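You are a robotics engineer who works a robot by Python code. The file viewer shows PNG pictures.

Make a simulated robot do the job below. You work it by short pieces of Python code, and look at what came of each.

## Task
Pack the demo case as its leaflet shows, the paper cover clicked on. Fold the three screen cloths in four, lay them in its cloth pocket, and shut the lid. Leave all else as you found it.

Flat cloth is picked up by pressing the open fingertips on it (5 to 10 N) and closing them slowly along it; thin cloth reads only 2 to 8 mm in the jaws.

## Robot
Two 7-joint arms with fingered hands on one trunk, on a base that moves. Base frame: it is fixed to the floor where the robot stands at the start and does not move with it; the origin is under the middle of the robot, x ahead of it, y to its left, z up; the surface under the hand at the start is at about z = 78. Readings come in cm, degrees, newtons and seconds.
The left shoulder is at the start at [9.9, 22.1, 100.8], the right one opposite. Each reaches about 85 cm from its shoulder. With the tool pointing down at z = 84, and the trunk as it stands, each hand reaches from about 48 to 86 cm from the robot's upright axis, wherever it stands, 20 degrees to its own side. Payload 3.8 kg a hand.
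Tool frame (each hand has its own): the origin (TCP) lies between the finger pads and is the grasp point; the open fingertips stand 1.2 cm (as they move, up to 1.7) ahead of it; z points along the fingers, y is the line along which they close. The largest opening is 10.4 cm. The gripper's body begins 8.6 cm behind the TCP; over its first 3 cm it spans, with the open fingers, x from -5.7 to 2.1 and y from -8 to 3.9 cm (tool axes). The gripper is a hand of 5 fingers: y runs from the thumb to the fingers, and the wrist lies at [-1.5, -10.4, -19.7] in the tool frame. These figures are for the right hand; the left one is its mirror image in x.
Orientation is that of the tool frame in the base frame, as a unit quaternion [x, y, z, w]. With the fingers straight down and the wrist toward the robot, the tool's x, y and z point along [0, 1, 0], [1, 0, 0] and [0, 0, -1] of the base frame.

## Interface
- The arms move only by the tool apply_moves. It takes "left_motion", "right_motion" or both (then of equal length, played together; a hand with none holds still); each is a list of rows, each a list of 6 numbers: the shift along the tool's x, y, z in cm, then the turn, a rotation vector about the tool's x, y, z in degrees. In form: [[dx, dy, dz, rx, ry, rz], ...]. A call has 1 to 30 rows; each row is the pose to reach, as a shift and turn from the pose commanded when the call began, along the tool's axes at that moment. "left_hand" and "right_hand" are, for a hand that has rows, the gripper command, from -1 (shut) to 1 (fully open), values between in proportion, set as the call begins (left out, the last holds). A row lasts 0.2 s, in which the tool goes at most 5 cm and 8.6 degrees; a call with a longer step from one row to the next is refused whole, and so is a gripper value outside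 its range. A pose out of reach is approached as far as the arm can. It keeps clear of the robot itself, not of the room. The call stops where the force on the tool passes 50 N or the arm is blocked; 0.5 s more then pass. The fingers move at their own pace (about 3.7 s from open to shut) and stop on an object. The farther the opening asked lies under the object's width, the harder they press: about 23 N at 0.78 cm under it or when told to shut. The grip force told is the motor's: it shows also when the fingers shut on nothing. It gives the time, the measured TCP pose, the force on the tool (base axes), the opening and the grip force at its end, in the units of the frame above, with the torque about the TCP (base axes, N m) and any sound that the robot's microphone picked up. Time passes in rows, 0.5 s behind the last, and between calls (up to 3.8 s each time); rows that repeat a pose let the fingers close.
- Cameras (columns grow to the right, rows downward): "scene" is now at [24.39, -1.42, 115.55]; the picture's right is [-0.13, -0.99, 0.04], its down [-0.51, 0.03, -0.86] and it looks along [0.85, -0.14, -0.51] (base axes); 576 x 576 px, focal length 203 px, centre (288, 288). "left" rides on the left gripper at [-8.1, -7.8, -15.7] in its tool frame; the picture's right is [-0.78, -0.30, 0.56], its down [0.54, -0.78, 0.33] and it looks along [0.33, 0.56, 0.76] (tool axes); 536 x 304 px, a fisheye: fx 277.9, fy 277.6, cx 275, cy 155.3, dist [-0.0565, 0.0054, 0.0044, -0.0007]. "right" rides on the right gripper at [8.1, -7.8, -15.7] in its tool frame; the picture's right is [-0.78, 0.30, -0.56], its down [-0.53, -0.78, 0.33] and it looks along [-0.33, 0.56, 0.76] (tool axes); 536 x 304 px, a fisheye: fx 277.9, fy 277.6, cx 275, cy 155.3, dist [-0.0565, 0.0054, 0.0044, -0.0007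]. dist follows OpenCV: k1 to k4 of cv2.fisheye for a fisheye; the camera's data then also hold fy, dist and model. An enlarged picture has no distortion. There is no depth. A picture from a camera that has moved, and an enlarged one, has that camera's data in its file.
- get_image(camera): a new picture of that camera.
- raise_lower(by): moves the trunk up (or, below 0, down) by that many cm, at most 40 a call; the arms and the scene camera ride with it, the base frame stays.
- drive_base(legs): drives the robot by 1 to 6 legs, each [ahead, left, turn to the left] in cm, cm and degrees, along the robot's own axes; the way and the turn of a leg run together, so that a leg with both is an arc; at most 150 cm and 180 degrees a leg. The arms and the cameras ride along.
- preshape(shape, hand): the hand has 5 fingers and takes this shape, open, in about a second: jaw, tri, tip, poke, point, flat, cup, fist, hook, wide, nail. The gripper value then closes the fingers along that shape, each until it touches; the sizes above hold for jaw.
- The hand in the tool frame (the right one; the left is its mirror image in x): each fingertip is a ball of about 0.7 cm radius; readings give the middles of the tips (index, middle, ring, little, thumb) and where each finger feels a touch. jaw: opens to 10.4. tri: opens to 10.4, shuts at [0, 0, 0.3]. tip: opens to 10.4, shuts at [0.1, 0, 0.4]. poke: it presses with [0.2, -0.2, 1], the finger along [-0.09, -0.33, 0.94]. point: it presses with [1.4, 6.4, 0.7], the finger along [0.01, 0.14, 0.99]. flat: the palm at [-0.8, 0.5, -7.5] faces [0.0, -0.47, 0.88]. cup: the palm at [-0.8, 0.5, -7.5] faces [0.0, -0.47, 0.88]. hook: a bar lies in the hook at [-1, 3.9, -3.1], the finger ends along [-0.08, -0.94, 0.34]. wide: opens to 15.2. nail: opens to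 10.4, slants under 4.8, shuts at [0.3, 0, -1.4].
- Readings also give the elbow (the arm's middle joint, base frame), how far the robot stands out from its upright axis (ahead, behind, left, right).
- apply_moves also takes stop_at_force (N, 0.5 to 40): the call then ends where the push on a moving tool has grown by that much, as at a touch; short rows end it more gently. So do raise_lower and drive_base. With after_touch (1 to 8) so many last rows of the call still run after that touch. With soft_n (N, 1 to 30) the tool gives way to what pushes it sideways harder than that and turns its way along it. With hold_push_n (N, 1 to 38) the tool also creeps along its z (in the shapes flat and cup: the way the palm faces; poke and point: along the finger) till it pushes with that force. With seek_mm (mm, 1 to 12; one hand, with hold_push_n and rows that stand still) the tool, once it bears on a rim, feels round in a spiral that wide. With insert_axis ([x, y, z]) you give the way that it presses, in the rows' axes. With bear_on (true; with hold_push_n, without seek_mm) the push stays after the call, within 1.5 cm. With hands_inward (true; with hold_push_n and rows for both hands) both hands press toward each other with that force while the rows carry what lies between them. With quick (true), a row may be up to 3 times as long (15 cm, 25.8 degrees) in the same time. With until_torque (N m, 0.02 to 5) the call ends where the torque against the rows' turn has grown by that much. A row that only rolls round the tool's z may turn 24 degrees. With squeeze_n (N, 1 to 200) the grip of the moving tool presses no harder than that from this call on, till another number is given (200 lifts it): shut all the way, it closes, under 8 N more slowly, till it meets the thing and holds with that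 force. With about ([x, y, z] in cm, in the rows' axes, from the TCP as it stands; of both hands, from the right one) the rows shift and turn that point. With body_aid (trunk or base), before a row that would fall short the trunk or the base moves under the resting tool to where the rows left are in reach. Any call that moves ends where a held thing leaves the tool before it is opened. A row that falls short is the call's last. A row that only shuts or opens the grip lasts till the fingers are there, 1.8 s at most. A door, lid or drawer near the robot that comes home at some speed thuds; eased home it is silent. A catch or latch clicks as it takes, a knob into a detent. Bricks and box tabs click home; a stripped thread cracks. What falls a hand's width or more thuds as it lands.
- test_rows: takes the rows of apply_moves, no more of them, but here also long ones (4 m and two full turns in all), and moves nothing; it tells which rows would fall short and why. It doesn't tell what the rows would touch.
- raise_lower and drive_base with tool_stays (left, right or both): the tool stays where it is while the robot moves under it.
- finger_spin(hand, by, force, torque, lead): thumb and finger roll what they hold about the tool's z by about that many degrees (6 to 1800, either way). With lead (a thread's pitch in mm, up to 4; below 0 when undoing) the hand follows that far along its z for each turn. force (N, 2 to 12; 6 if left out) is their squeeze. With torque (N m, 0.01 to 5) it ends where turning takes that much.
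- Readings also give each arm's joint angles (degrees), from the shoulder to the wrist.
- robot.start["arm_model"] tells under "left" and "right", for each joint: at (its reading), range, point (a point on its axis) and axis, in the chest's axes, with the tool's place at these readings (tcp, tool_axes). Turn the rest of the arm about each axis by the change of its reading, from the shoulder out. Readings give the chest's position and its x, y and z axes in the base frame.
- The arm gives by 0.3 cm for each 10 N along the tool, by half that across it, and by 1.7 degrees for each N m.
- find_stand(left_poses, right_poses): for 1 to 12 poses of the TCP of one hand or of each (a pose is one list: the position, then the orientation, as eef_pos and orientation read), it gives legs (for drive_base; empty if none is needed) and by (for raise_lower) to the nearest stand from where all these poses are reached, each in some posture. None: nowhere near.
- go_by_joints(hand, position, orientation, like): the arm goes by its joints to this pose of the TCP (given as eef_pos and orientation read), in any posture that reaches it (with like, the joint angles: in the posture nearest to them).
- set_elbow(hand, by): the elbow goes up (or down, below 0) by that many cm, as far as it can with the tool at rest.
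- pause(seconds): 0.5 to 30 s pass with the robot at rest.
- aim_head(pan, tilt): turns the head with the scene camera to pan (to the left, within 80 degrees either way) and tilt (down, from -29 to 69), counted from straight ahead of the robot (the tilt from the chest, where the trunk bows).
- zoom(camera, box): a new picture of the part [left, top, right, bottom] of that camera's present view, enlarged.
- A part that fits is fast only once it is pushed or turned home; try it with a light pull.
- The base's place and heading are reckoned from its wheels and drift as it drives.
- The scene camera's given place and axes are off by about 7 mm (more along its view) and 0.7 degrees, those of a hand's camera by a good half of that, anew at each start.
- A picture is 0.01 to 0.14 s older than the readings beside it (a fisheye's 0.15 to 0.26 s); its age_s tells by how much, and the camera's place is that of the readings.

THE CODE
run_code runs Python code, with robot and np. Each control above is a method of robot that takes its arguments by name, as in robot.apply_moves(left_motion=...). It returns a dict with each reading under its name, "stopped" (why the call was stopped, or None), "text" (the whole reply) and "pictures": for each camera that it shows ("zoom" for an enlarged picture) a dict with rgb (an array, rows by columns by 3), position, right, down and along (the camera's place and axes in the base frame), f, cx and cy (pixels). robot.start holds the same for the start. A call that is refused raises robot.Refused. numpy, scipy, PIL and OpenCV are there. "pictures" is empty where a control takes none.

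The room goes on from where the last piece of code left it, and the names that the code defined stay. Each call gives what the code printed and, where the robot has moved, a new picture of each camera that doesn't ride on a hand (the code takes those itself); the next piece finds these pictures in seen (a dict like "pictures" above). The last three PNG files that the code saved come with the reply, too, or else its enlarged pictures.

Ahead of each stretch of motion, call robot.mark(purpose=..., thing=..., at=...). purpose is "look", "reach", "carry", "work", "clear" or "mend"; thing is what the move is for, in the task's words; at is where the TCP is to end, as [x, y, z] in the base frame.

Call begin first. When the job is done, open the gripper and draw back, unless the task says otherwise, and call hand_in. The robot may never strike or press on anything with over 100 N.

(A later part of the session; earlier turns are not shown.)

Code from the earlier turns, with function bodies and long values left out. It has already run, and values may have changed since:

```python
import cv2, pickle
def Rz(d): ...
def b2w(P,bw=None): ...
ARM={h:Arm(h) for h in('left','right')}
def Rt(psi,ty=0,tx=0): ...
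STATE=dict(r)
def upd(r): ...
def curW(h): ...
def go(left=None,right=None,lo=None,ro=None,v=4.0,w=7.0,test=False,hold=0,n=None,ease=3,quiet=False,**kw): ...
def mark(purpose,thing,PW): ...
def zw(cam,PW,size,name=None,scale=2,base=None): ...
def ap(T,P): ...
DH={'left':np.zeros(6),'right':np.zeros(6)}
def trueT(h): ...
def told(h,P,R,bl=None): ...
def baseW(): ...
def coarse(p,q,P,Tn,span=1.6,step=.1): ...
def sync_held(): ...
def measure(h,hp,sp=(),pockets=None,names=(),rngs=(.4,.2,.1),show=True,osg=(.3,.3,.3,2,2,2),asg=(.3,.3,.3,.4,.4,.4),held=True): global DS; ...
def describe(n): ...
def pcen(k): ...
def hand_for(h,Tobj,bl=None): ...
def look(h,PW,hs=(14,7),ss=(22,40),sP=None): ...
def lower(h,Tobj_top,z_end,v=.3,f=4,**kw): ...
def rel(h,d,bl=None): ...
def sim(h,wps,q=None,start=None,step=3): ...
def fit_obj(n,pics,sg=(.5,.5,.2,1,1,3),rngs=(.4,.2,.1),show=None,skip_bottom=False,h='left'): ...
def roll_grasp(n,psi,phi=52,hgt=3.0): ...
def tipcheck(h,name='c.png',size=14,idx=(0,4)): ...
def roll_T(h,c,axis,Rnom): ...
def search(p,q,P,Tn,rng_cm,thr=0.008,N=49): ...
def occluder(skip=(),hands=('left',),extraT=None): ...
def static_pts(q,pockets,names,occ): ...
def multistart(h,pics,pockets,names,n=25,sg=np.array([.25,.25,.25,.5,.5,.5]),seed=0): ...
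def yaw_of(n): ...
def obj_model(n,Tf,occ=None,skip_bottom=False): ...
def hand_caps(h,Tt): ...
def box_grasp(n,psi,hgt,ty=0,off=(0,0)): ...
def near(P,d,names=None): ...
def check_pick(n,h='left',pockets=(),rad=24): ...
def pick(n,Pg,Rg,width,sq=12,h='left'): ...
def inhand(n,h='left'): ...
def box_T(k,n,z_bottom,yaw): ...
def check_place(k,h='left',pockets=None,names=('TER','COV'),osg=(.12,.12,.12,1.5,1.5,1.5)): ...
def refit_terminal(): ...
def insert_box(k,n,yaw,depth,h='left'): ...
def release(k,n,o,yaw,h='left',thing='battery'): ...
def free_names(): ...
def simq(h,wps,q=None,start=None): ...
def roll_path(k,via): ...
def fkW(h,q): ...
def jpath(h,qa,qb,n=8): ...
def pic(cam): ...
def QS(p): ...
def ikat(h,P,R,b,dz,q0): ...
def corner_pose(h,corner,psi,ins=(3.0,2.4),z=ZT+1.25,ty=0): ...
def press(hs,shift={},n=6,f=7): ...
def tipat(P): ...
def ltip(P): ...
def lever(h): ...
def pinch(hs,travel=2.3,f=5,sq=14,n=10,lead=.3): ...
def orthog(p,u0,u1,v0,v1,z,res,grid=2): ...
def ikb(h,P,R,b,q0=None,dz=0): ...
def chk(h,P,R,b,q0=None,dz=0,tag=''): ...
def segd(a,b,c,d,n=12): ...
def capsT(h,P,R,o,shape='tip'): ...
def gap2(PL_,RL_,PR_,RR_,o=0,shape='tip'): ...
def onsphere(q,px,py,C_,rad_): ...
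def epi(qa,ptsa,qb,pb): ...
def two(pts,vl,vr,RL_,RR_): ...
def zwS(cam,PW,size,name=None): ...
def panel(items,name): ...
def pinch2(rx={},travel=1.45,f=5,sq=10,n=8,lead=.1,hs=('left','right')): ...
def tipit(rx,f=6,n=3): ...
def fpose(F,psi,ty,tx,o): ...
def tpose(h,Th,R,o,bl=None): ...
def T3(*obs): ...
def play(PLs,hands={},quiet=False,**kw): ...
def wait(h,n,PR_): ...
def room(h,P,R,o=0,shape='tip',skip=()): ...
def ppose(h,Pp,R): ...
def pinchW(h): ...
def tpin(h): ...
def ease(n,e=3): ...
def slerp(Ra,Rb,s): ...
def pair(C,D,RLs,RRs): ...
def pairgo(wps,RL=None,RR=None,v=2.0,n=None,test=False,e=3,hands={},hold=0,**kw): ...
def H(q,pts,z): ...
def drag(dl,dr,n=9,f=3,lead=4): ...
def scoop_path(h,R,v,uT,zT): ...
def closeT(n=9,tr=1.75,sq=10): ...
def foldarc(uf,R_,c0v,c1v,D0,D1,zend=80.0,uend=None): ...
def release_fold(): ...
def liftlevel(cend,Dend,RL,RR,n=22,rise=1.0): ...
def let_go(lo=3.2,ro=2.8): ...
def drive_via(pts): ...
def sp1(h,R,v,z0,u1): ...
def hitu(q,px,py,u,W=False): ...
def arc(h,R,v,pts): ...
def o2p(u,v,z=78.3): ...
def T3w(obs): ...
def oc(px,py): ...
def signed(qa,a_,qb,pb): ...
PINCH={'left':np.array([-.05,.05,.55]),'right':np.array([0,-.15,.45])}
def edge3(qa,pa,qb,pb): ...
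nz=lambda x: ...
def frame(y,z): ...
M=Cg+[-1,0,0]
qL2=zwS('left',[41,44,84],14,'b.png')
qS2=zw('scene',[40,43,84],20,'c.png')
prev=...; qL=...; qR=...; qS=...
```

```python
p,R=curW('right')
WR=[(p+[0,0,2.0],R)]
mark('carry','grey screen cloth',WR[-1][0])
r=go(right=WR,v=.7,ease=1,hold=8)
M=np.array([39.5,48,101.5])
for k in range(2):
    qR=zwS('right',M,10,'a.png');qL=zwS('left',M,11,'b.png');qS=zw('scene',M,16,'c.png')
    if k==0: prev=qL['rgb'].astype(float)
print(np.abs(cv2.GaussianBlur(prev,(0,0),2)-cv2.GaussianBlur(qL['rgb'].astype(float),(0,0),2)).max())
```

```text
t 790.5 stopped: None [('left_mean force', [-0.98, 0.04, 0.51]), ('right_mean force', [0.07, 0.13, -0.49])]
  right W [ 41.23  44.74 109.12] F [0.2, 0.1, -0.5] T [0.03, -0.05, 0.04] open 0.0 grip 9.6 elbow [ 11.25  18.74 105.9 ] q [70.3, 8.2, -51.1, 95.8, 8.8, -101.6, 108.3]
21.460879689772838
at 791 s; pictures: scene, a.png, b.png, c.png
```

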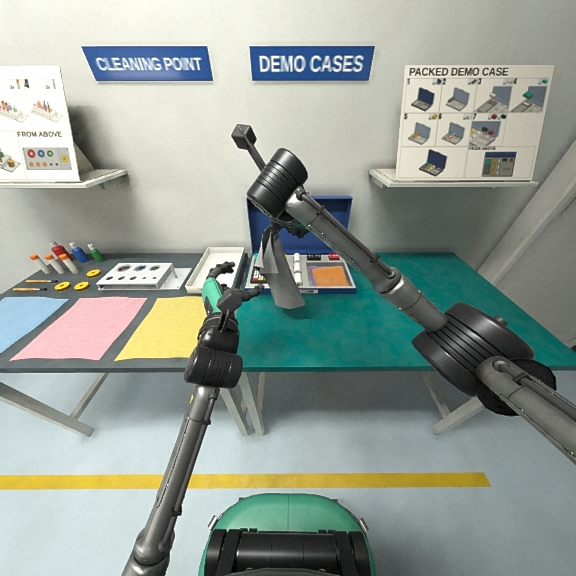

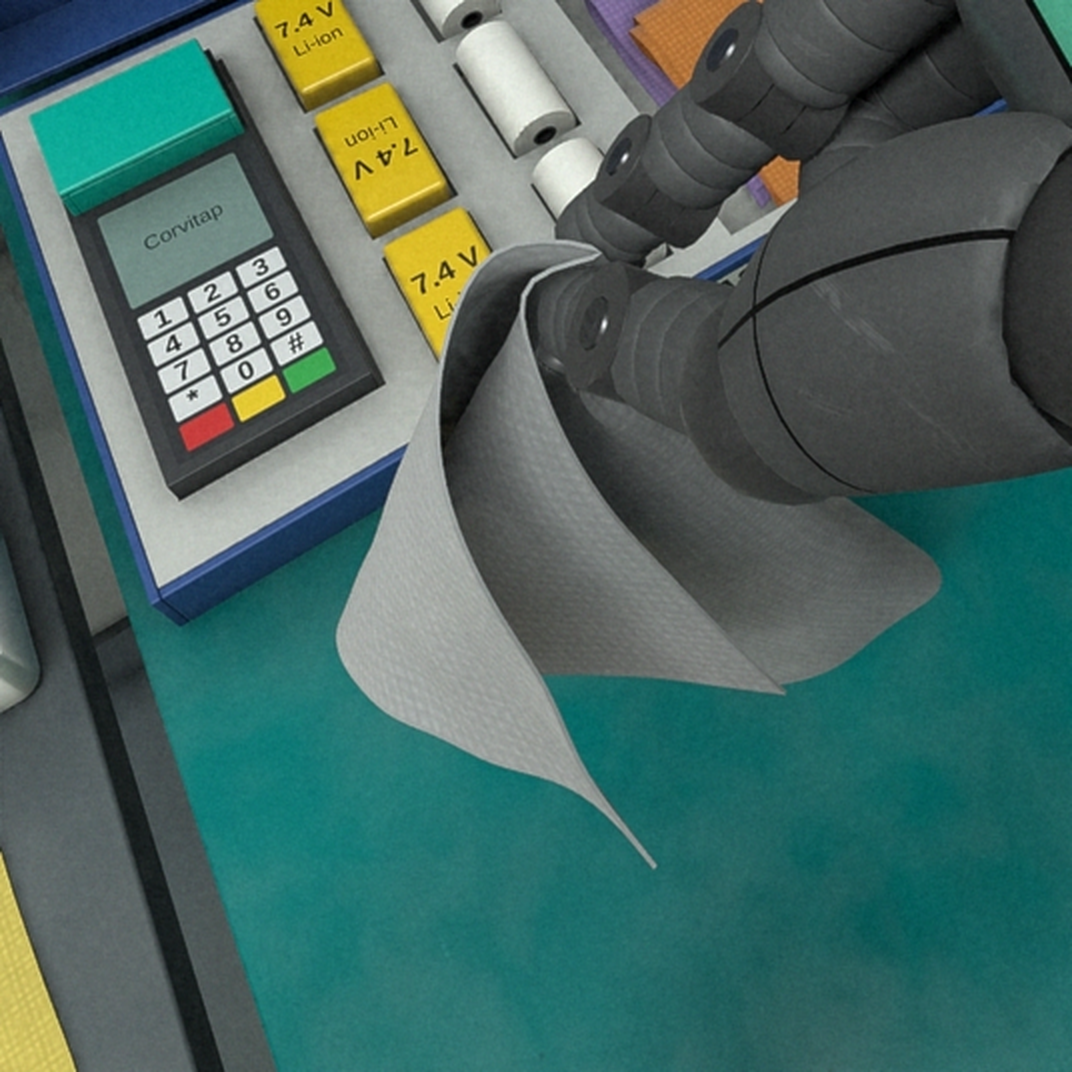

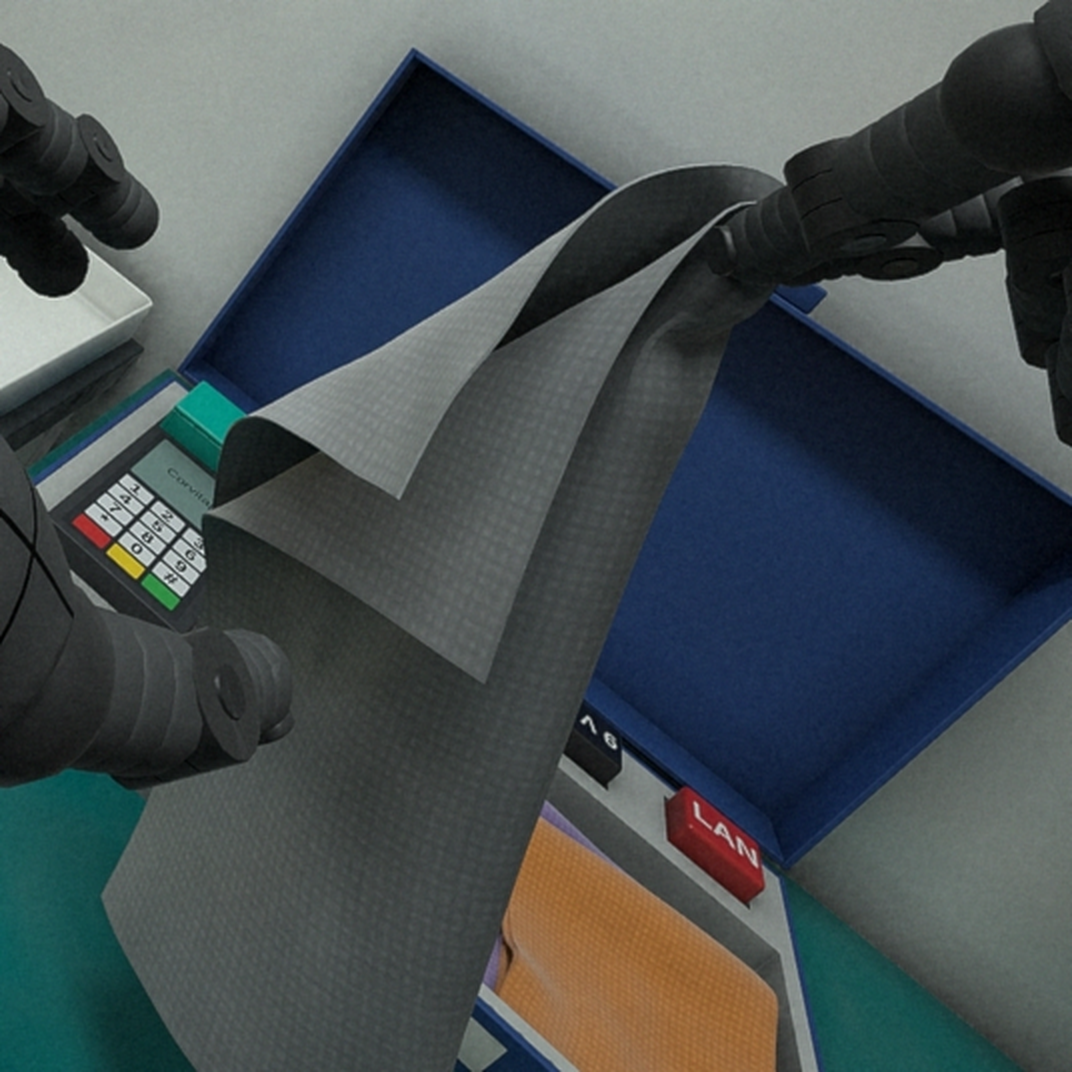

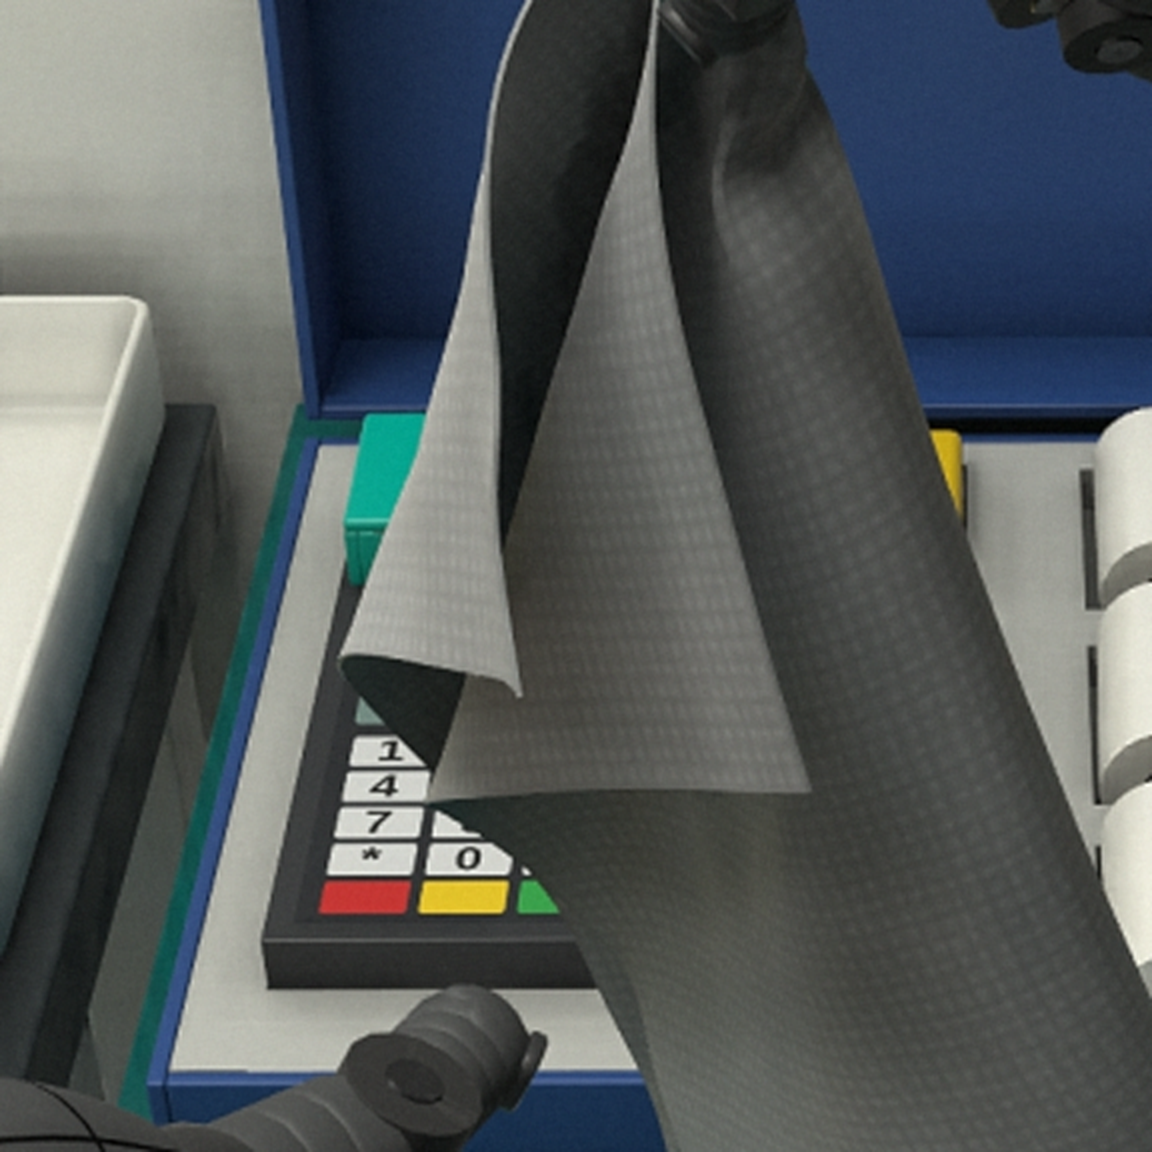

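```python
CA=T3((qR,655,867),(qL,400,499),(qS,521,697));CB=T3((qR,785,693),(qL,485,683),(qS,811,793))
print('A top');At=edge3(qL,[(400,499),(425,445),(465,385),(497,349),(555,260)],qS,[(521,697),(508,600),(499,500),(497,380)])
print('A open');Ao=edge3(qL,[(400,499),(360,477),(318,451),(280,425),(250,417)],qR,[(655,867),(600,805),(550,778),(470,752),(390,715)])
print('B top');Bt=edge3(qL,[(485,683),(515,590),(550,495),(590,400),(640,318)],qS,[(811,793),(775,680),(735,540),(690,380)])
print('B open');Bo=edge3(qL,[(485,683),(410,632),(340,588),(270,545),(205,513)],qR,[(785,693),(700,682),(620,676),(545,675)])
G0=pinchW('right');print(G0)
print({k:[j['range'] for j in v['joints']] if isinstance(v,dict) and 'joints' in v else None for k,v in robot.start['arm_model'].items()})
```

```text
[ 35.4   48.47 102.27] [0.05 0.14 0.14]
[36.71 44.91 99.76] [0.08 0.1  0.17]
A top
    (521, 697) 0.0 [ 36.24  48.49 101.82] [400. 499.]
    (508, 600) 0.01 [ 37.32  48.69 102.6 ] [425. 445.]
    (499, 500) 0.01 [ 38.05  48.77 103.66] [459. 394.]
    (497, 380) 0.01 [ 38.76  48.75 105.04] [506. 336.]
A open
    (655, 867) 0.0 [ 35.37  48.52 102.22] [400. 499.]
    (600, 805) 0.02 [ 36.65  48.85 101.56] [378. 487.]
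    (550, 778) 0.01 [ 37.51  49.38 101.05] [352. 472.]
    (470, 752) 0.0 [ 38.75  50.41 100.35] [308. 444.]
    (390, 715) 0.0 [40.3  51.48 99.42] [268. 422.]
B top
    (811, 793) 0.0 [37.45 44.8  99.31] [485. 683.]
    (775, 680) 0.04 [ 38.31  45.26 100.57] [509. 609.]
    (735, 540) 0.0 [ 39.31  45.78 102.2 ] [541. 519.]
    (690, 380) 0.02 [ 40.26  46.33 104.11] [580. 424.]
B open
    (785, 693) 0.0 [36.66 44.99 99.73] [485. 683.]
    (700, 682) 0.01 [37.79 46.15 98.94] [421. 640.]
    (620, 676) 0.03 [38.86 47.34 98.13] [364. 603.]
    (545, 675) 0.03 [39.87 48.63 97.3 ] [308. 569.]
[ 41.46  45.03 109.07]
{'left': None, 'right': None}
at 791 s; pictures: none, as the robot has not moved
```

```python
print(ARM['left'].rng.tolist())
a0=np.array([37.9,49.3,102.9]);b0=np.array([38.7,46.6,100.4]);c0=(a0+b0)/2
def Rl_(hd,el,desc):
    y=np.array([np.cos(np.radians(hd))*np.cos(np.radians(el)),np.sin(np.radians(hd))*np.cos(np.radians(el)),np.sin(np.radians(el))])
    z=np.array([np.sin(np.radians(hd)),-np.cos(np.radians(hd)),-np.tan(np.radians(desc))])
    return frame(y,z)
def armgap(Pl,Pr):
    return min(segd(Pl[i],Pl[j],Pr[k],Pr[l]) for i,j in((1,3),(3,5)) for k,l in((1,3),(3,5)))
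res=[]
for Gv_ in(45,50,55):
 for Gu in(38,43):
  for psi in(-47,-62):
    G=np.array([Gu,Gv_,107.8]);Rd=Rz(psi+47);RR=Rt(psi,39,3);PRc=G-RR@PINCH['right']
    qr,er,Pr,mr=ikb('right',PRc,RR,baseW()[:2])
    for hd in(90,100):
      for desc in(5,22):
        RL=Rd@Rl_(hd,18,desc);PLc=G+Rd@(c0-G0)-RL@[0,0,.5]
        ql,el,Pl,ml=ikb('left',PLc,RL,baseW()[:2]);g=gap2(PLc,RL,PRc,RR,6,'tri')
        print(Gu,Gv_,psi,hd,desc,'gap',g[0],g[1],'arms %.0f'%armgap(Pl,Pr),'L',ql.round(0),'%.1f %.0f'%(el,ml),'| R %.1f %.0f'%(er,mr))
```

```text
[[-66.0, 170.0], [-23.0, 147.0], [-147.0, 147.0], [2.0, 144.0], [-164.0, 164.0], [-115.0, 115.0], [-172.0, 172.0]]
38 45 -47 90 5 gap 4.7 (7, 5) arms 19 L [ 20.  -2. -46.  99. -87. -84. 144.] 0.0 21 | R 0.0 10
38 45 -47 90 22 gap 3.3 (16, 0) arms 14 L [ 22.  -9. -44. 100. -80. -91. 126.] 0.0 14 | R 0.0 10
38 45 -47 100 5 gap 4.8 (7, 5) arms 18 L [ 24.  -8. -46.  89. -91. -94. 145.] 0.0 15 | R 0.0 10
38 45 -47 100 22 gap 3.9 (16, 0) arms 12 L [  27.  -15.  -43.   89.  -85. -100.  129.] 0.0 8 | R 0.0 10
38 45 -62 90 5 gap 4.7 (7, 5) arms 14 L [ 13.   5. -40. 109. -79. -64. 143.] 0.0 28 | R 0.0 2
38 45 -62 90 22 gap 3.3 (16, 0) arms 9 L [ 17.  -0. -41. 112. -68. -76. 121.] 0.0 23 | R 0.0 2
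38 45 -62 100 5 gap 4.8 (7, 5) arms 12 L [ 18.   1. -44. 102. -84. -77. 144.] 0.0 24 | R 0.0 2
38 45 -62 100 22 gap 3.9 (16, 0) arms 7 L [ 21.  -5. -42. 104. -76. -86. 124.] 0.0 18 | R 0.0 2
43 45 -47 90 5 gap 4.7 (7, 5) arms 19 L [ 28.  -3. -44.  89. -82. -82. 147.] 0.0 20 | R 0.0 18
43 45 -47 90 22 gap 3.3 (16, 0) arms 14 L [ 31.  -9. -42.  90. -74. -90. 129.] 0.0 14 | R 0.0 18
43 45 -47 100 5 gap 4.8 (7, 5) arms 18 L [ 33.  -9. -45.  78. -86. -93. 149.] 0.0 14 | R 0.0 18
43 45 -47 100 22 gap 3.9 (16, 0) arms 13 L [ 37. -15. -41.  78. -78. -99. 134.] 0.0 8 | R 0.0 18
43 45 -62 90 5 gap 4.7 (7, 5) arms 18 L [ 20.   3. -38. 100. -76. -62. 145.] 0.0 26 | R 0.0 7
43 45 -62 90 22 gap 3.3 (16, 0) arms 13 L [ 25.  -0. -39. 102. -63. -75. 123.] 0.0 23 | R 0.0 7
43 45 -62 100 5 gap 4.8 (7, 5) arms 17 L [ 26.  -0. -42.  93. -80. -75. 147.] 0.0 23 | R 0.0 7
43 45 -62 100 22 gap 3.9 (16, 0) arms 12 L [ 30.  -6. -40.  94. -70. -85. 127.] 0.0 17 | R 0.0 7
38 50 -47 90 5 gap 4.7 (7, 5) arms 20 L [ 15.   2. -40. 106. -86. -78. 143.] 0.0 25 | R 0.0 10
38 50 -47 90 22 gap 3.3 (16, 0) arms 14 L [ 18.  -4. -39. 108. -78. -86. 123.] 0.0 19 | R 0.0 10
38 50 -47 100 5 gap 4.8 (7, 5) arms 19 L [ 20.  -3. -41.  97. -90. -88. 144.] 0.0 20 | R 0.0 10
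38 50 -47 100 22 gap 3.9 (16, 0) arms 13 L [ 23. -10. -39.  98. -84. -95. 126.] 0.0 13 | R 0.0 10
38 50 -62 90 5 gap 4.7 (7, 5) arms 18 L [  7.   7. -32. 115. -78. -56. 142.] 0.0 29 | R 0.5 1
38 50 -62 90 22 gap 3.3 (16, 0) arms 13 L [ 13.   3. -34. 118. -65. -71. 118.] 0.0 26 | R 0.5 1
38 50 -62 100 5 gap 4.8 (7, 5) arms 16 L [ 13.   5. -37. 109. -82. -71. 143.] 0.0 28 | R 0.5 1
38 50 -62 100 22 gap 3.9 (16, 0) arms 11 L [ 17.  -1. -37. 111. -73. -81. 122.] 0.0 22 | R 0.5 1
43 50 -47 90 5 gap 4.7 (7, 5) arms 20 L [ 23.   1. -38.  96. -82. -77. 146.] 0.0 24 | R 0.0 18
43 50 -47 90 22 gap 3.3 (16, 0) arms 15 L [ 27.  -5. -37.  98. -73. -85. 126.] 0.0 18 | R 0.0 18
43 50 -47 100 5 gap 4.8 (7, 5) arms 19 L [ 28.  -4. -40.  87. -86. -87. 147.] 0.0 19 | R 0.0 18
43 50 -47 100 22 gap 3.9 (16, 0) arms 14 L [ 32. -10. -37.  88. -78. -94. 130.] 0.0 13 | R 0.0 18
43 50 -62 90 5 gap 4.7 (7, 5) arms 21 L [ 15.   5. -30. 106. -75. -54. 143.] 0.0 28 | R 0.0 8
43 50 -62 90 22 gap 3.3 (16, 0) arms 15 L [ 21.   3. -32. 109. -61. -70. 120.] 0.0 26 | R 0.0 8
43 50 -62 100 5 gap 4.8 (7, 5) arms 20 L [ 21.   3. -36.  99. -79. -69. 145.] 0.0 26 | R 0.0 8
43 50 -62 100 22 gap 3.9 (16, 0) arms 14 L [ 25.  -2. -35. 101. -68. -80. 124.] 0.0 21 | R 0.0 8
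38 55 -47 90 5 gap 4.7 (7, 5) arms 21 L [ 10.   6. -33. 112. -83. -72. 143.] 0.0 29 | R 0.0 12
38 55 -47 90 22 gap 3.3 (16, 0) arms 16 L [ 14.  -1. -33. 114. -75. -81. 121.] 0.0 22 | R 0.0 12
38 55 -47 100 5 gap 4.8 (7, 5) arms 20 L [ 15.   1. -36. 104. -88. -83. 143.] 0.0 24 | R 0.0 12
38 55 -47 100 22 gap 3.9 (16, 0) arms 15 L [ 19.  -6. -34. 106. -82. -90. 124.] 0.0 17 | R 0.0 12
38 55 -62 90 5 gap 4.7 (7, 5) arms 22 L [  1.   6. -22. 119. -75. -47. 140.] 0.0 25 | R 0.0 2
38 55 -62 90 22 gap 3.3 (16, 0) arms 17 L [  8.   6. -26. 123. -60. -65. 115.] 0.0 21 | R 0.0 2
38 55 -62 100 5 gap 4.8 (7, 5) arms 21 L [  8.   7. -30. 114. -80. -64. 142.] 0.0 30 | R 0.0 2
38 55 -62 100 22 gap 3.9 (16, 0) arms 15 L [ 13.   2. -30. 117. -69. -76. 119.] 0.0 25 | R 0.0 2
43 55 -47 90 5 gap 4.7 (7, 5) arms 22 L [ 18.   4. -32. 102. -80. -70. 144.] 0.0 27 | R 0.0 20
43 55 -47 90 22 gap 3.3 (16, 0) arms 16 L [ 23.  -1. -31. 104. -71. -80. 123.] 0.0 22 | R 0.0 20
43 55 -47 100 5 gap 4.8 (7, 5) arms 21 L [ 24.   0. -34.  94. -85. -82. 146.] 0.0 23 | R 0.0 20
43 55 -47 100 22 gap 3.9 (16, 0) arms 16 L [ 28.  -6. -32.  95. -77. -89. 127.] 0.0 17 | R 0.0 20
43 55 -62 90 5 gap 4.7 (7, 5) arms 23 L [ 10.   5. -20. 110. -73. -46. 140.] 0.0 28 | R 0.0 11
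43 55 -62 90 22 gap 3.3 (16, 0) arms 17 L [ 17.   6. -25. 113. -56. -64. 116.] 0.0 29 | R 0.0 11
43 55 -62 100 5 gap 4.8 (7, 5) arms 22 L [ 16.   6. -28. 105. -78. -62. 144.] 0.0 28 | R 0.0 11
43 55 -62 100 22 gap 3.9 (16, 0) arms 16 L [ 21.   2. -29. 107. -66. -75. 121.] 0.0 25 | R 0.0 11
at 791 s; pictures: none, as the robot has not moved
```

```python
RLg=Rl_(95,18,10);oG=7.28
print(RLg.round(2),np.array(STATE['left_fingertips']).round(2).tolist())
tt=np.array(STATE['left_fingertips'])[4]
def byT(T,bl=None): return told('left',np.array(T,float)-RLg@tt,RLg,bl)
T1=np.array([39.45,44.25,100.05])
WL=[byT([33.6,42.8,100.7],1.5),byT(T1)]
PL=go(left=WL,v=1.3,w=5,test=True)
P,R=PL['left'];pr,Rr=curW('right')
cl=np.array([CA,CB]+list(Ao)+list(Bo)+list(At[1:]-[.5,0,-.3])+list(Bt[1:]-[.7,-.1,-.4]))
print([float(gap2(p,R_,pr,Rr,7,'tri')[0]) for p,R_ in zip(P,R)])
print([round(float(min(segd(a,b,x,x+1e-3)-r_ for a,b,r_ in capsT('left',p+DH['left'][:3],R_,oG,'tri') for x in cl)),1) for p,R_ in zip(P,R)])
chk('left',P[-1],R[-1],baseW()[:2]);
```

```text
[[-0.19 -0.08  0.98]
 [ 0.29  0.95  0.14]
 [-0.94  0.31 -0.16]] [[-0.88, 4.27, 0.4], [0.85, 4.22, 0.34], [2.52, -0.75, -5.67], [3.66, -0.78, -6.13], [0.07, -4.34, 0.31]]
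13 rows: every row is in reach
left 
[8.2, 7.7, 7.2, 7.1, 6.7, 6.4, 6.1, 5.5, 5.0, 4.7, 4.7, 4.7, 4.8]
[3.9, 3.7, 3.5, 3.6, 3.5, 3.1, 2.9, 2.2, 1.2, 0.6, 0.7, 0.5, 0.5]
 l [ 38.7  48.2 101.2] [ 30.  -7. -43.  88. -82. -89. 141.] err 0.00 m 16 elb [-2. 59. 92.] wr [ 20.  36. 100.] d 49
at 791 s; pictures: scene
```

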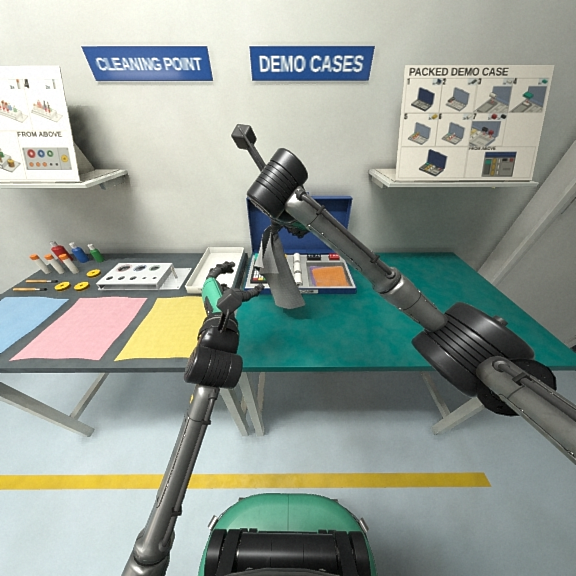

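```python
mark('reach','grey screen cloth',WL[-1][0])
r=go(left=WL,v=1.3,w=5,hold=1)
print(ap(trueT('left'),np.array(STATE['left_fingertips'])).round(2).tolist())
M=np.array([38.3,47.5,101.8])
qR=zwS('right',M,9,'a.png');qL=zwS('left',M,8,'b.png');qS=zw('scene',M,14,'c.png')
```

```text
t 794.5 stopped: None []
  left W [ 38.74  48.27 101.29] F [-0.7, 0.1, 0.4] T [-0.06, 0.04, -0.07] open 7.28 grip 0.1 elbow [ 0.68 61.93 92.83] q [36.0, -1.5, -51.0, 87.9, -73.0, -96.6, 142.7]
[[39.05, 52.18, 103.64], [38.74, 52.77, 101.95], [32.88, 47.56, 99.86], [32.22, 47.79, 98.85], [39.49, 44.26, 100.17]]
at 796 s; pictures: scene, a.png, b.png, c.png
```

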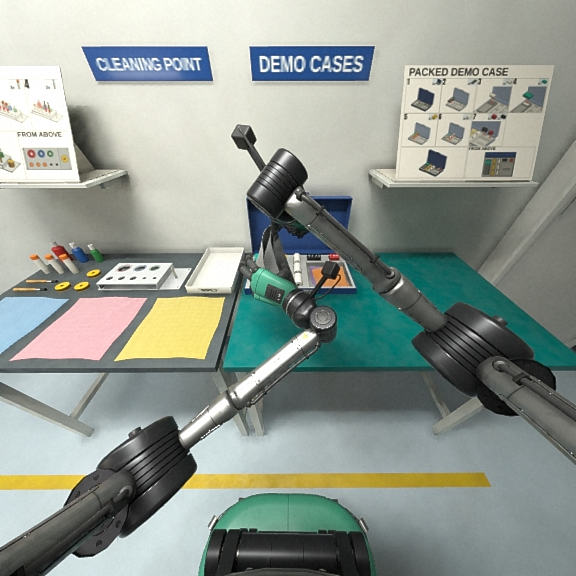

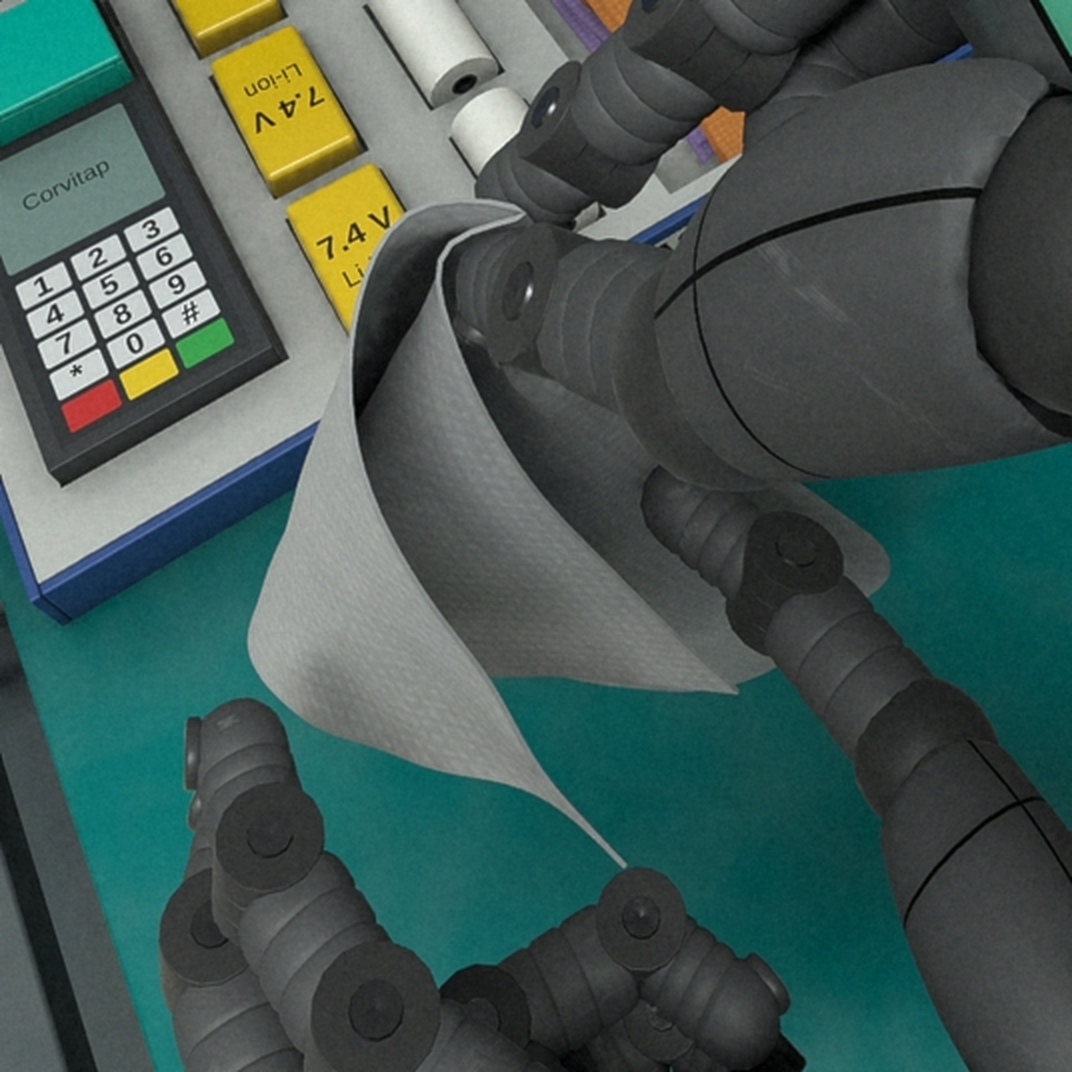

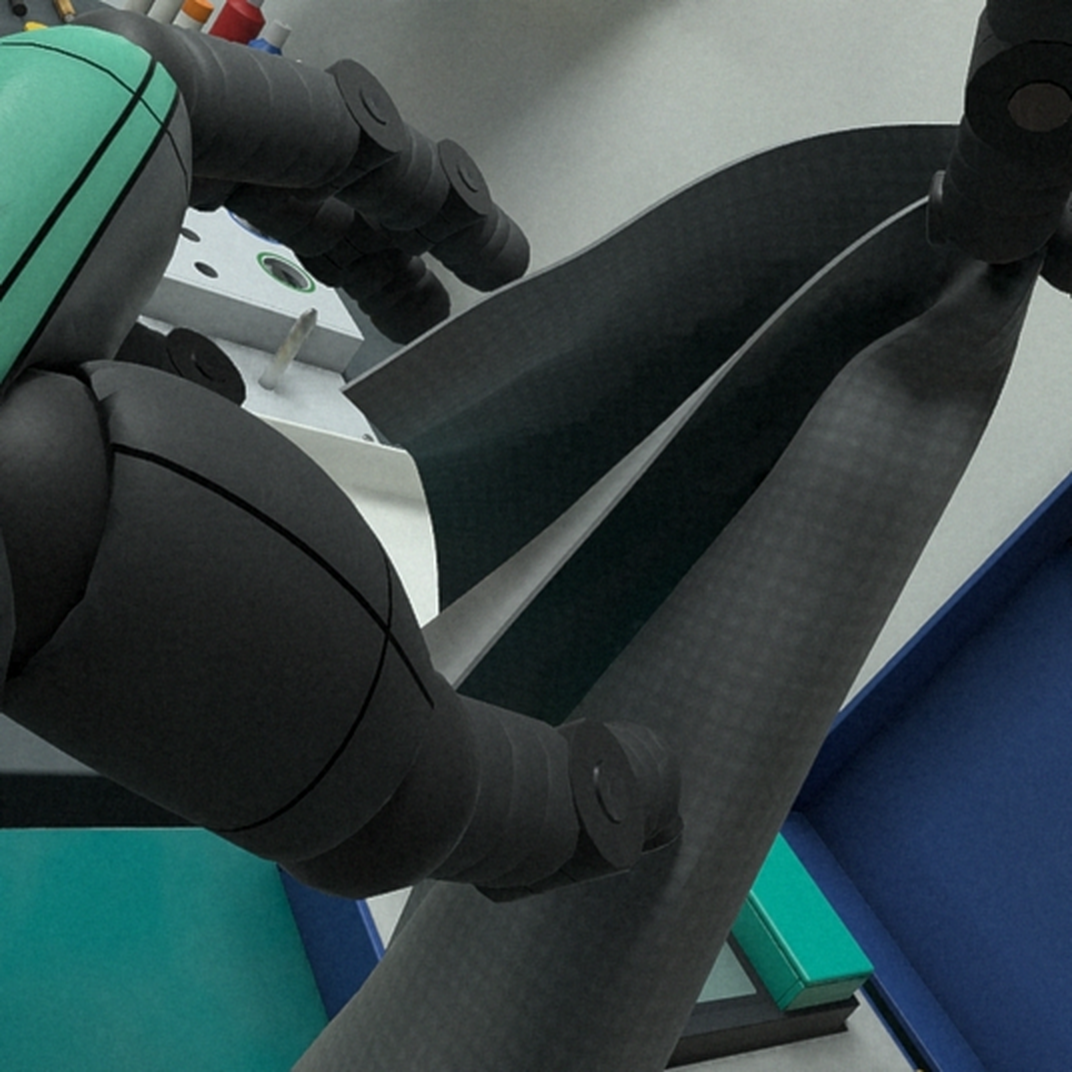

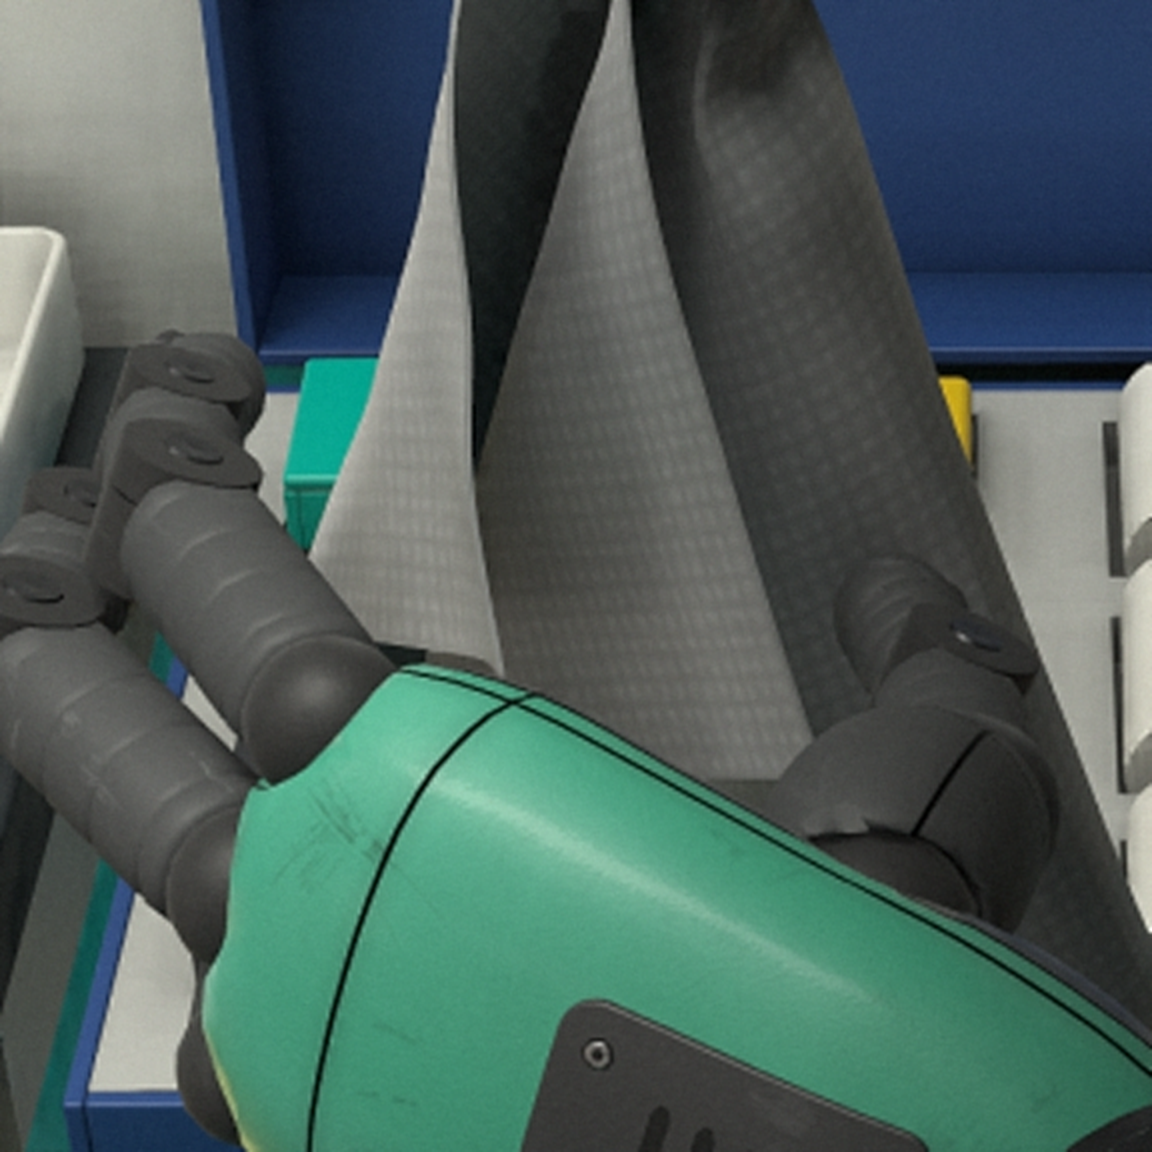

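```python
p,R=curW('left');pG0=p.copy();dG=np.array([-1.19,.78,1.41])
s=np.array([0,0,.02,.08,.2,.35,.5,.65,.76,.8])
mark('reach','grey screen cloth',p+dG)
r=play({'left':(p+s[:,None]*dG,np.array([R]*len(s)))},{'left':2.0})
print(ap(trueT('left'),np.array(STATE['left_fingertips'])).round(2).tolist())
M=np.array([38,48.5,102.5])
for k in range(2): qR=zwS('right',M,6,'a.png');qL=zwS('left',M,6,'b.png')
qS=zw('scene',M,12,'c.png')
```

```text
t 799.3 stopped: None []
  left W [ 37.8   48.92 102.39] F [-0.7, 0.2, 0.3] T [-0.04, 0.04, -0.08] open 0.48 grip 0.6 elbow [ 0.34 62.53 92.4 ] q [35.0, -0.2, -50.8, 92.2, -73.3, -97.2, 140.0]
[[38.38, 49.29, 103.6], [38.11, 49.9, 102.03], [31.92, 48.32, 101.02], [31.15, 48.42, 100.01], [38.28, 47.74, 102.25]]
at 800 s; pictures: scene, a.png, b.png, c.png
```

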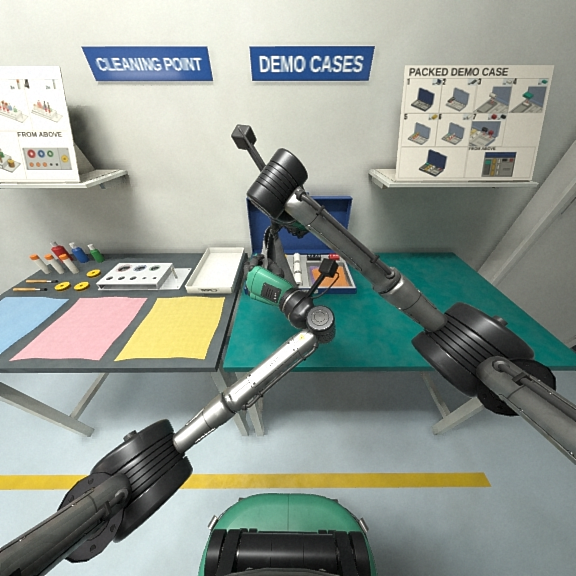

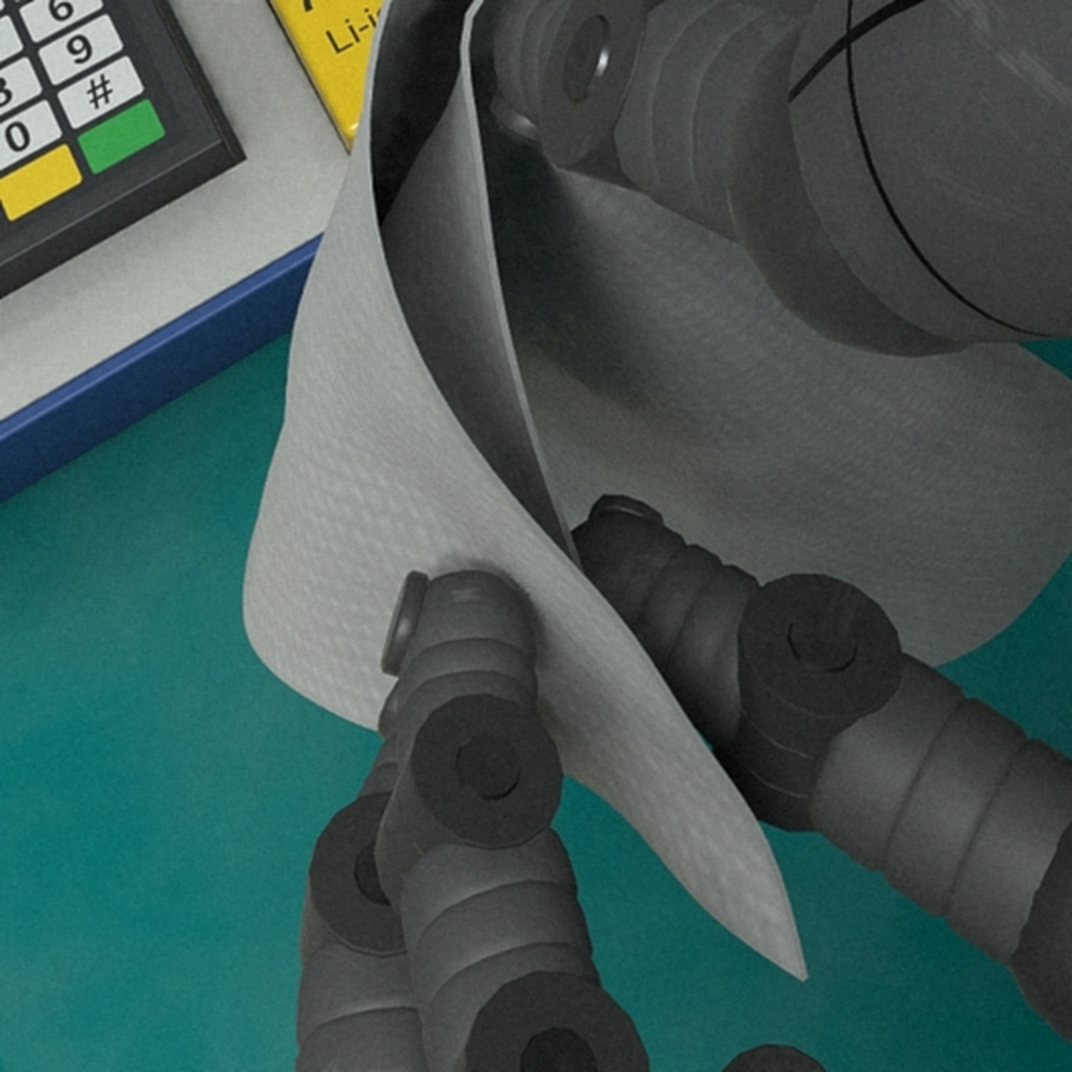

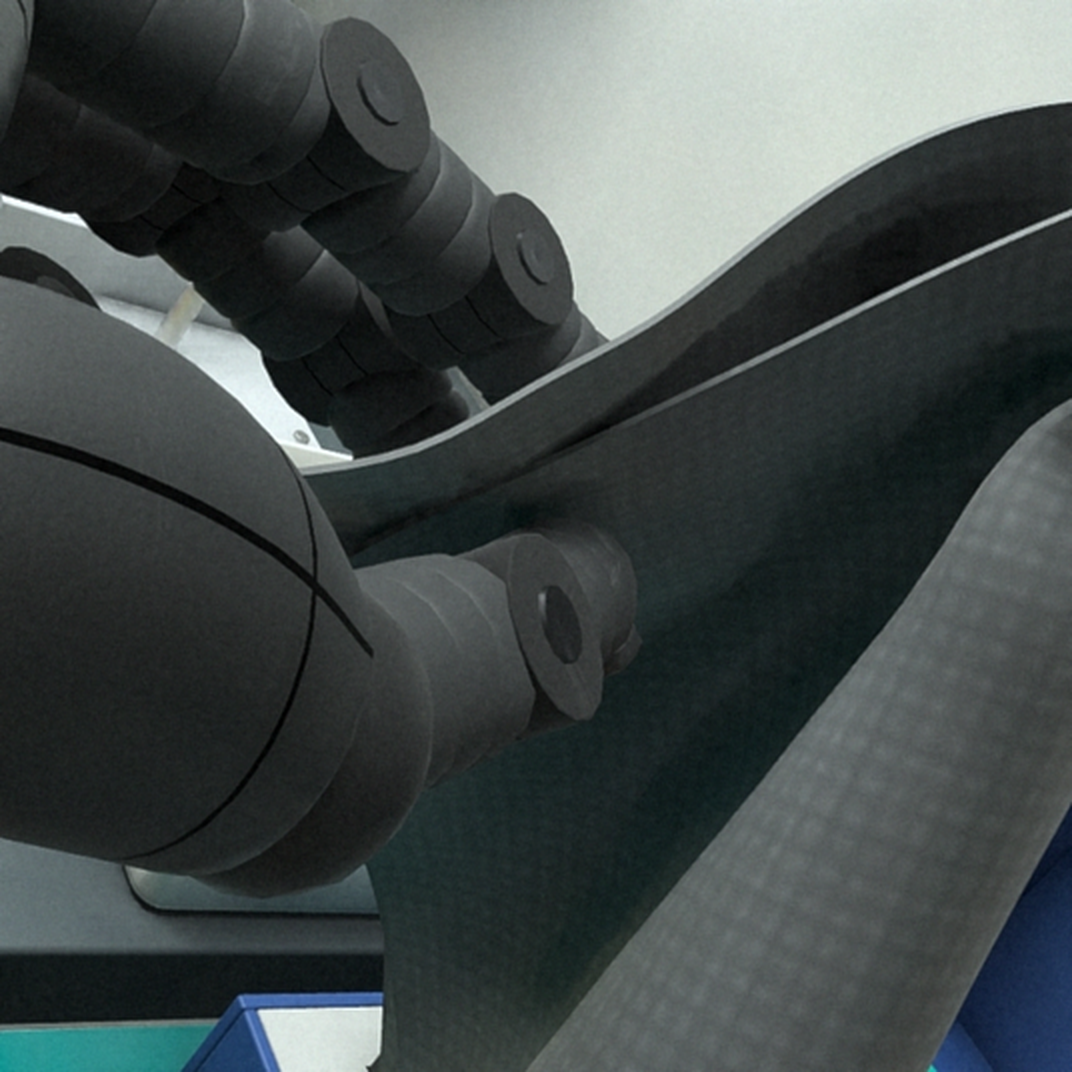

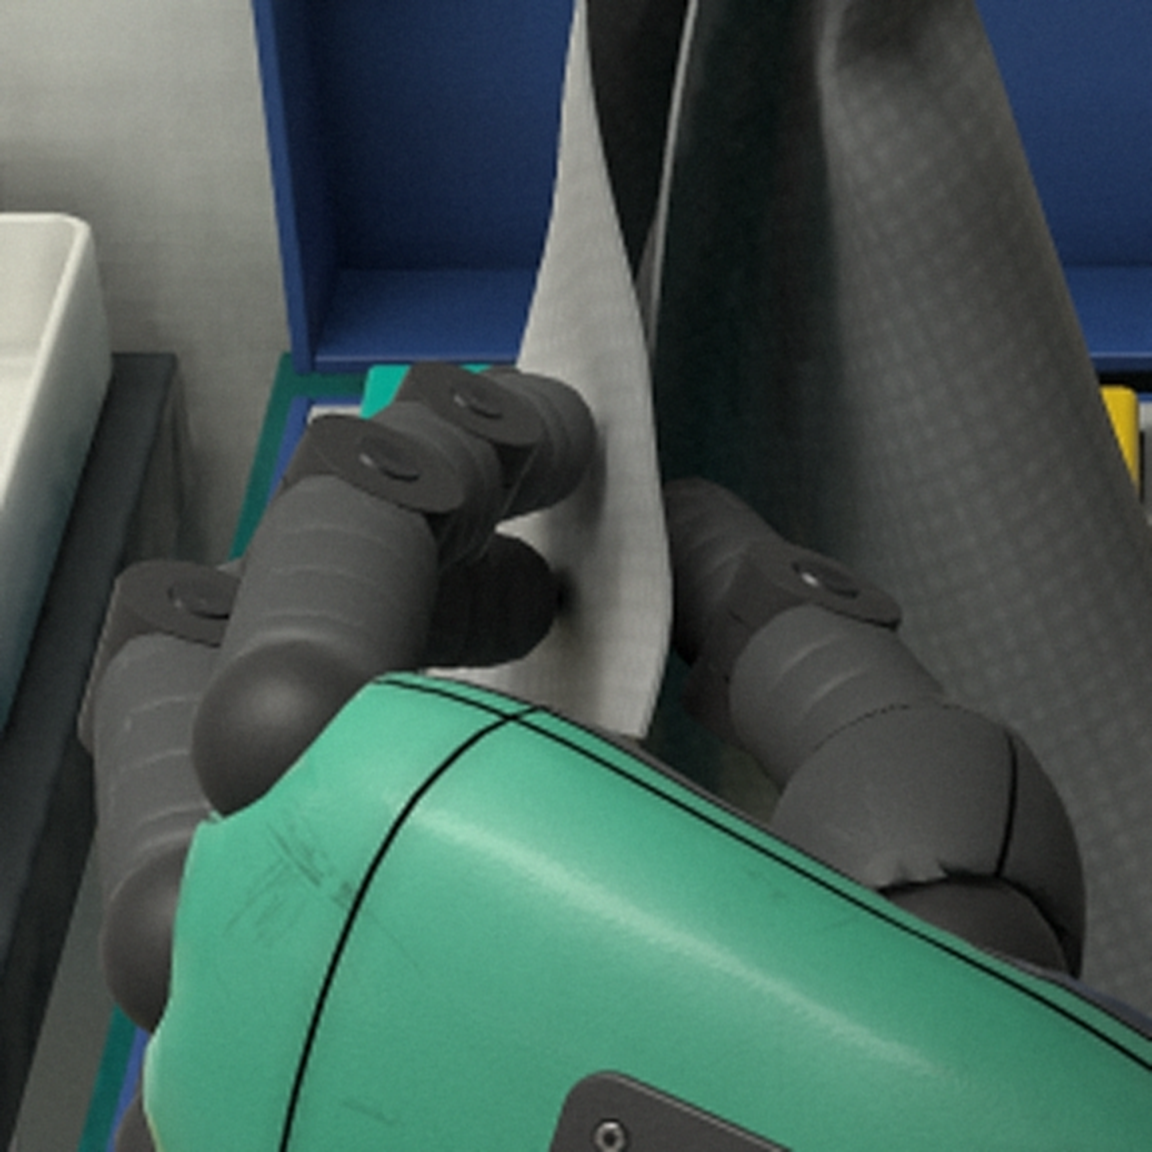

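```python
epi.off=0
LA=[(305,475),(400,455),(470,420),(600,348),(700,285),(800,210),(900,148)]
LB=[(350,555),(450,505),(540,463),(640,417),(800,340),(1072,212)]
Tl=trueT('left');Ti=np.linalg.inv(Tl)
ft=np.array(STATE['left_fingertips']);pc=ap(Tl,(ft[4]+(ft[0]+ft[1])/2)/2);print('pinch',pc.round(2))
E={}
for nm,L_,pts in(('A',LA,[(805,978),(770,850),(690,720),(580,568),(470,440),(400,320)]),('B',LB,[(580,565),(555,490),(530,420),(495,270),(475,130)])):
    E[nm]=[]
    for pb in pts:
        e=epi(qL,L_,qR,pb);X=b2w(e[1]);E[nm].append(X);print(nm,pb,round(e[0],2),X.round(2),e[2].round(0),'tool',ap(Ti,X).round(2))
T3((qR,805,978),(qS,645,740))
# check of calibration: index distal joint
T3((qR,489,767),(qL,534,256));T3((qS,478,402),(qL,534,256))
```

```text
pinch [ 38.26  48.67 102.53]
A (805, 978) 0.0 [ 34.57  47.67 103.03] [334. 469.] tool [-0.06 -0.87 -3.49]
A (770, 850) 0.0 [ 35.46  47.45 104.11] [483. 413.] tool [-1.31 -0.81 -2.81]
A (690, 720) 0.0 [ 36.52  47.59 105.29] [630. 329.] tool [-2.58 -0.41 -1.95]
A (580, 568) 0.0 [ 37.72  47.86 106.87] [795. 214.] tool [-4.21  0.23 -0.98]
A (470, 440) 0.02 [ 38.83  48.21 107.83] [900. 148.] tool [-5.22  0.76  0.  ]
A (400, 320) 0.74 [ 39.79  48.52 107.8 ] [900. 148.] tool [-5.29  0.97  0.99]
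B (580, 565) 0.02 [ 38.21  47.76 105.03] [720. 378.] tool [-2.6  -0.47 -0.23]
B (555, 490) 0.02 [ 38.71  47.68 105.67] [792. 344.] tool [-3.32 -0.38  0.15]
B (530, 420) 0.02 [ 39.18  47.6  106.36] [868. 308.] tool [-4.08 -0.29  0.5 ]
B (495, 270) 0.01 [ 40.03  47.32 107.75] [1018.  238.] tool [-5.62 -0.2   1.07]
B (475, 130) 0.62 [ 40.81  47.17 108.32] [1072.  212.] tool [-6.35 -0.23  1.73]
[ 34.59  47.6  102.85] [0.06 0.06]
[ 37.06  49.42 104.84] [0.21 0.21]
[ 36.68  49.18 105.14] [0.22 0.22]
at 800 s; pictures: none, as the robot has not moved
```

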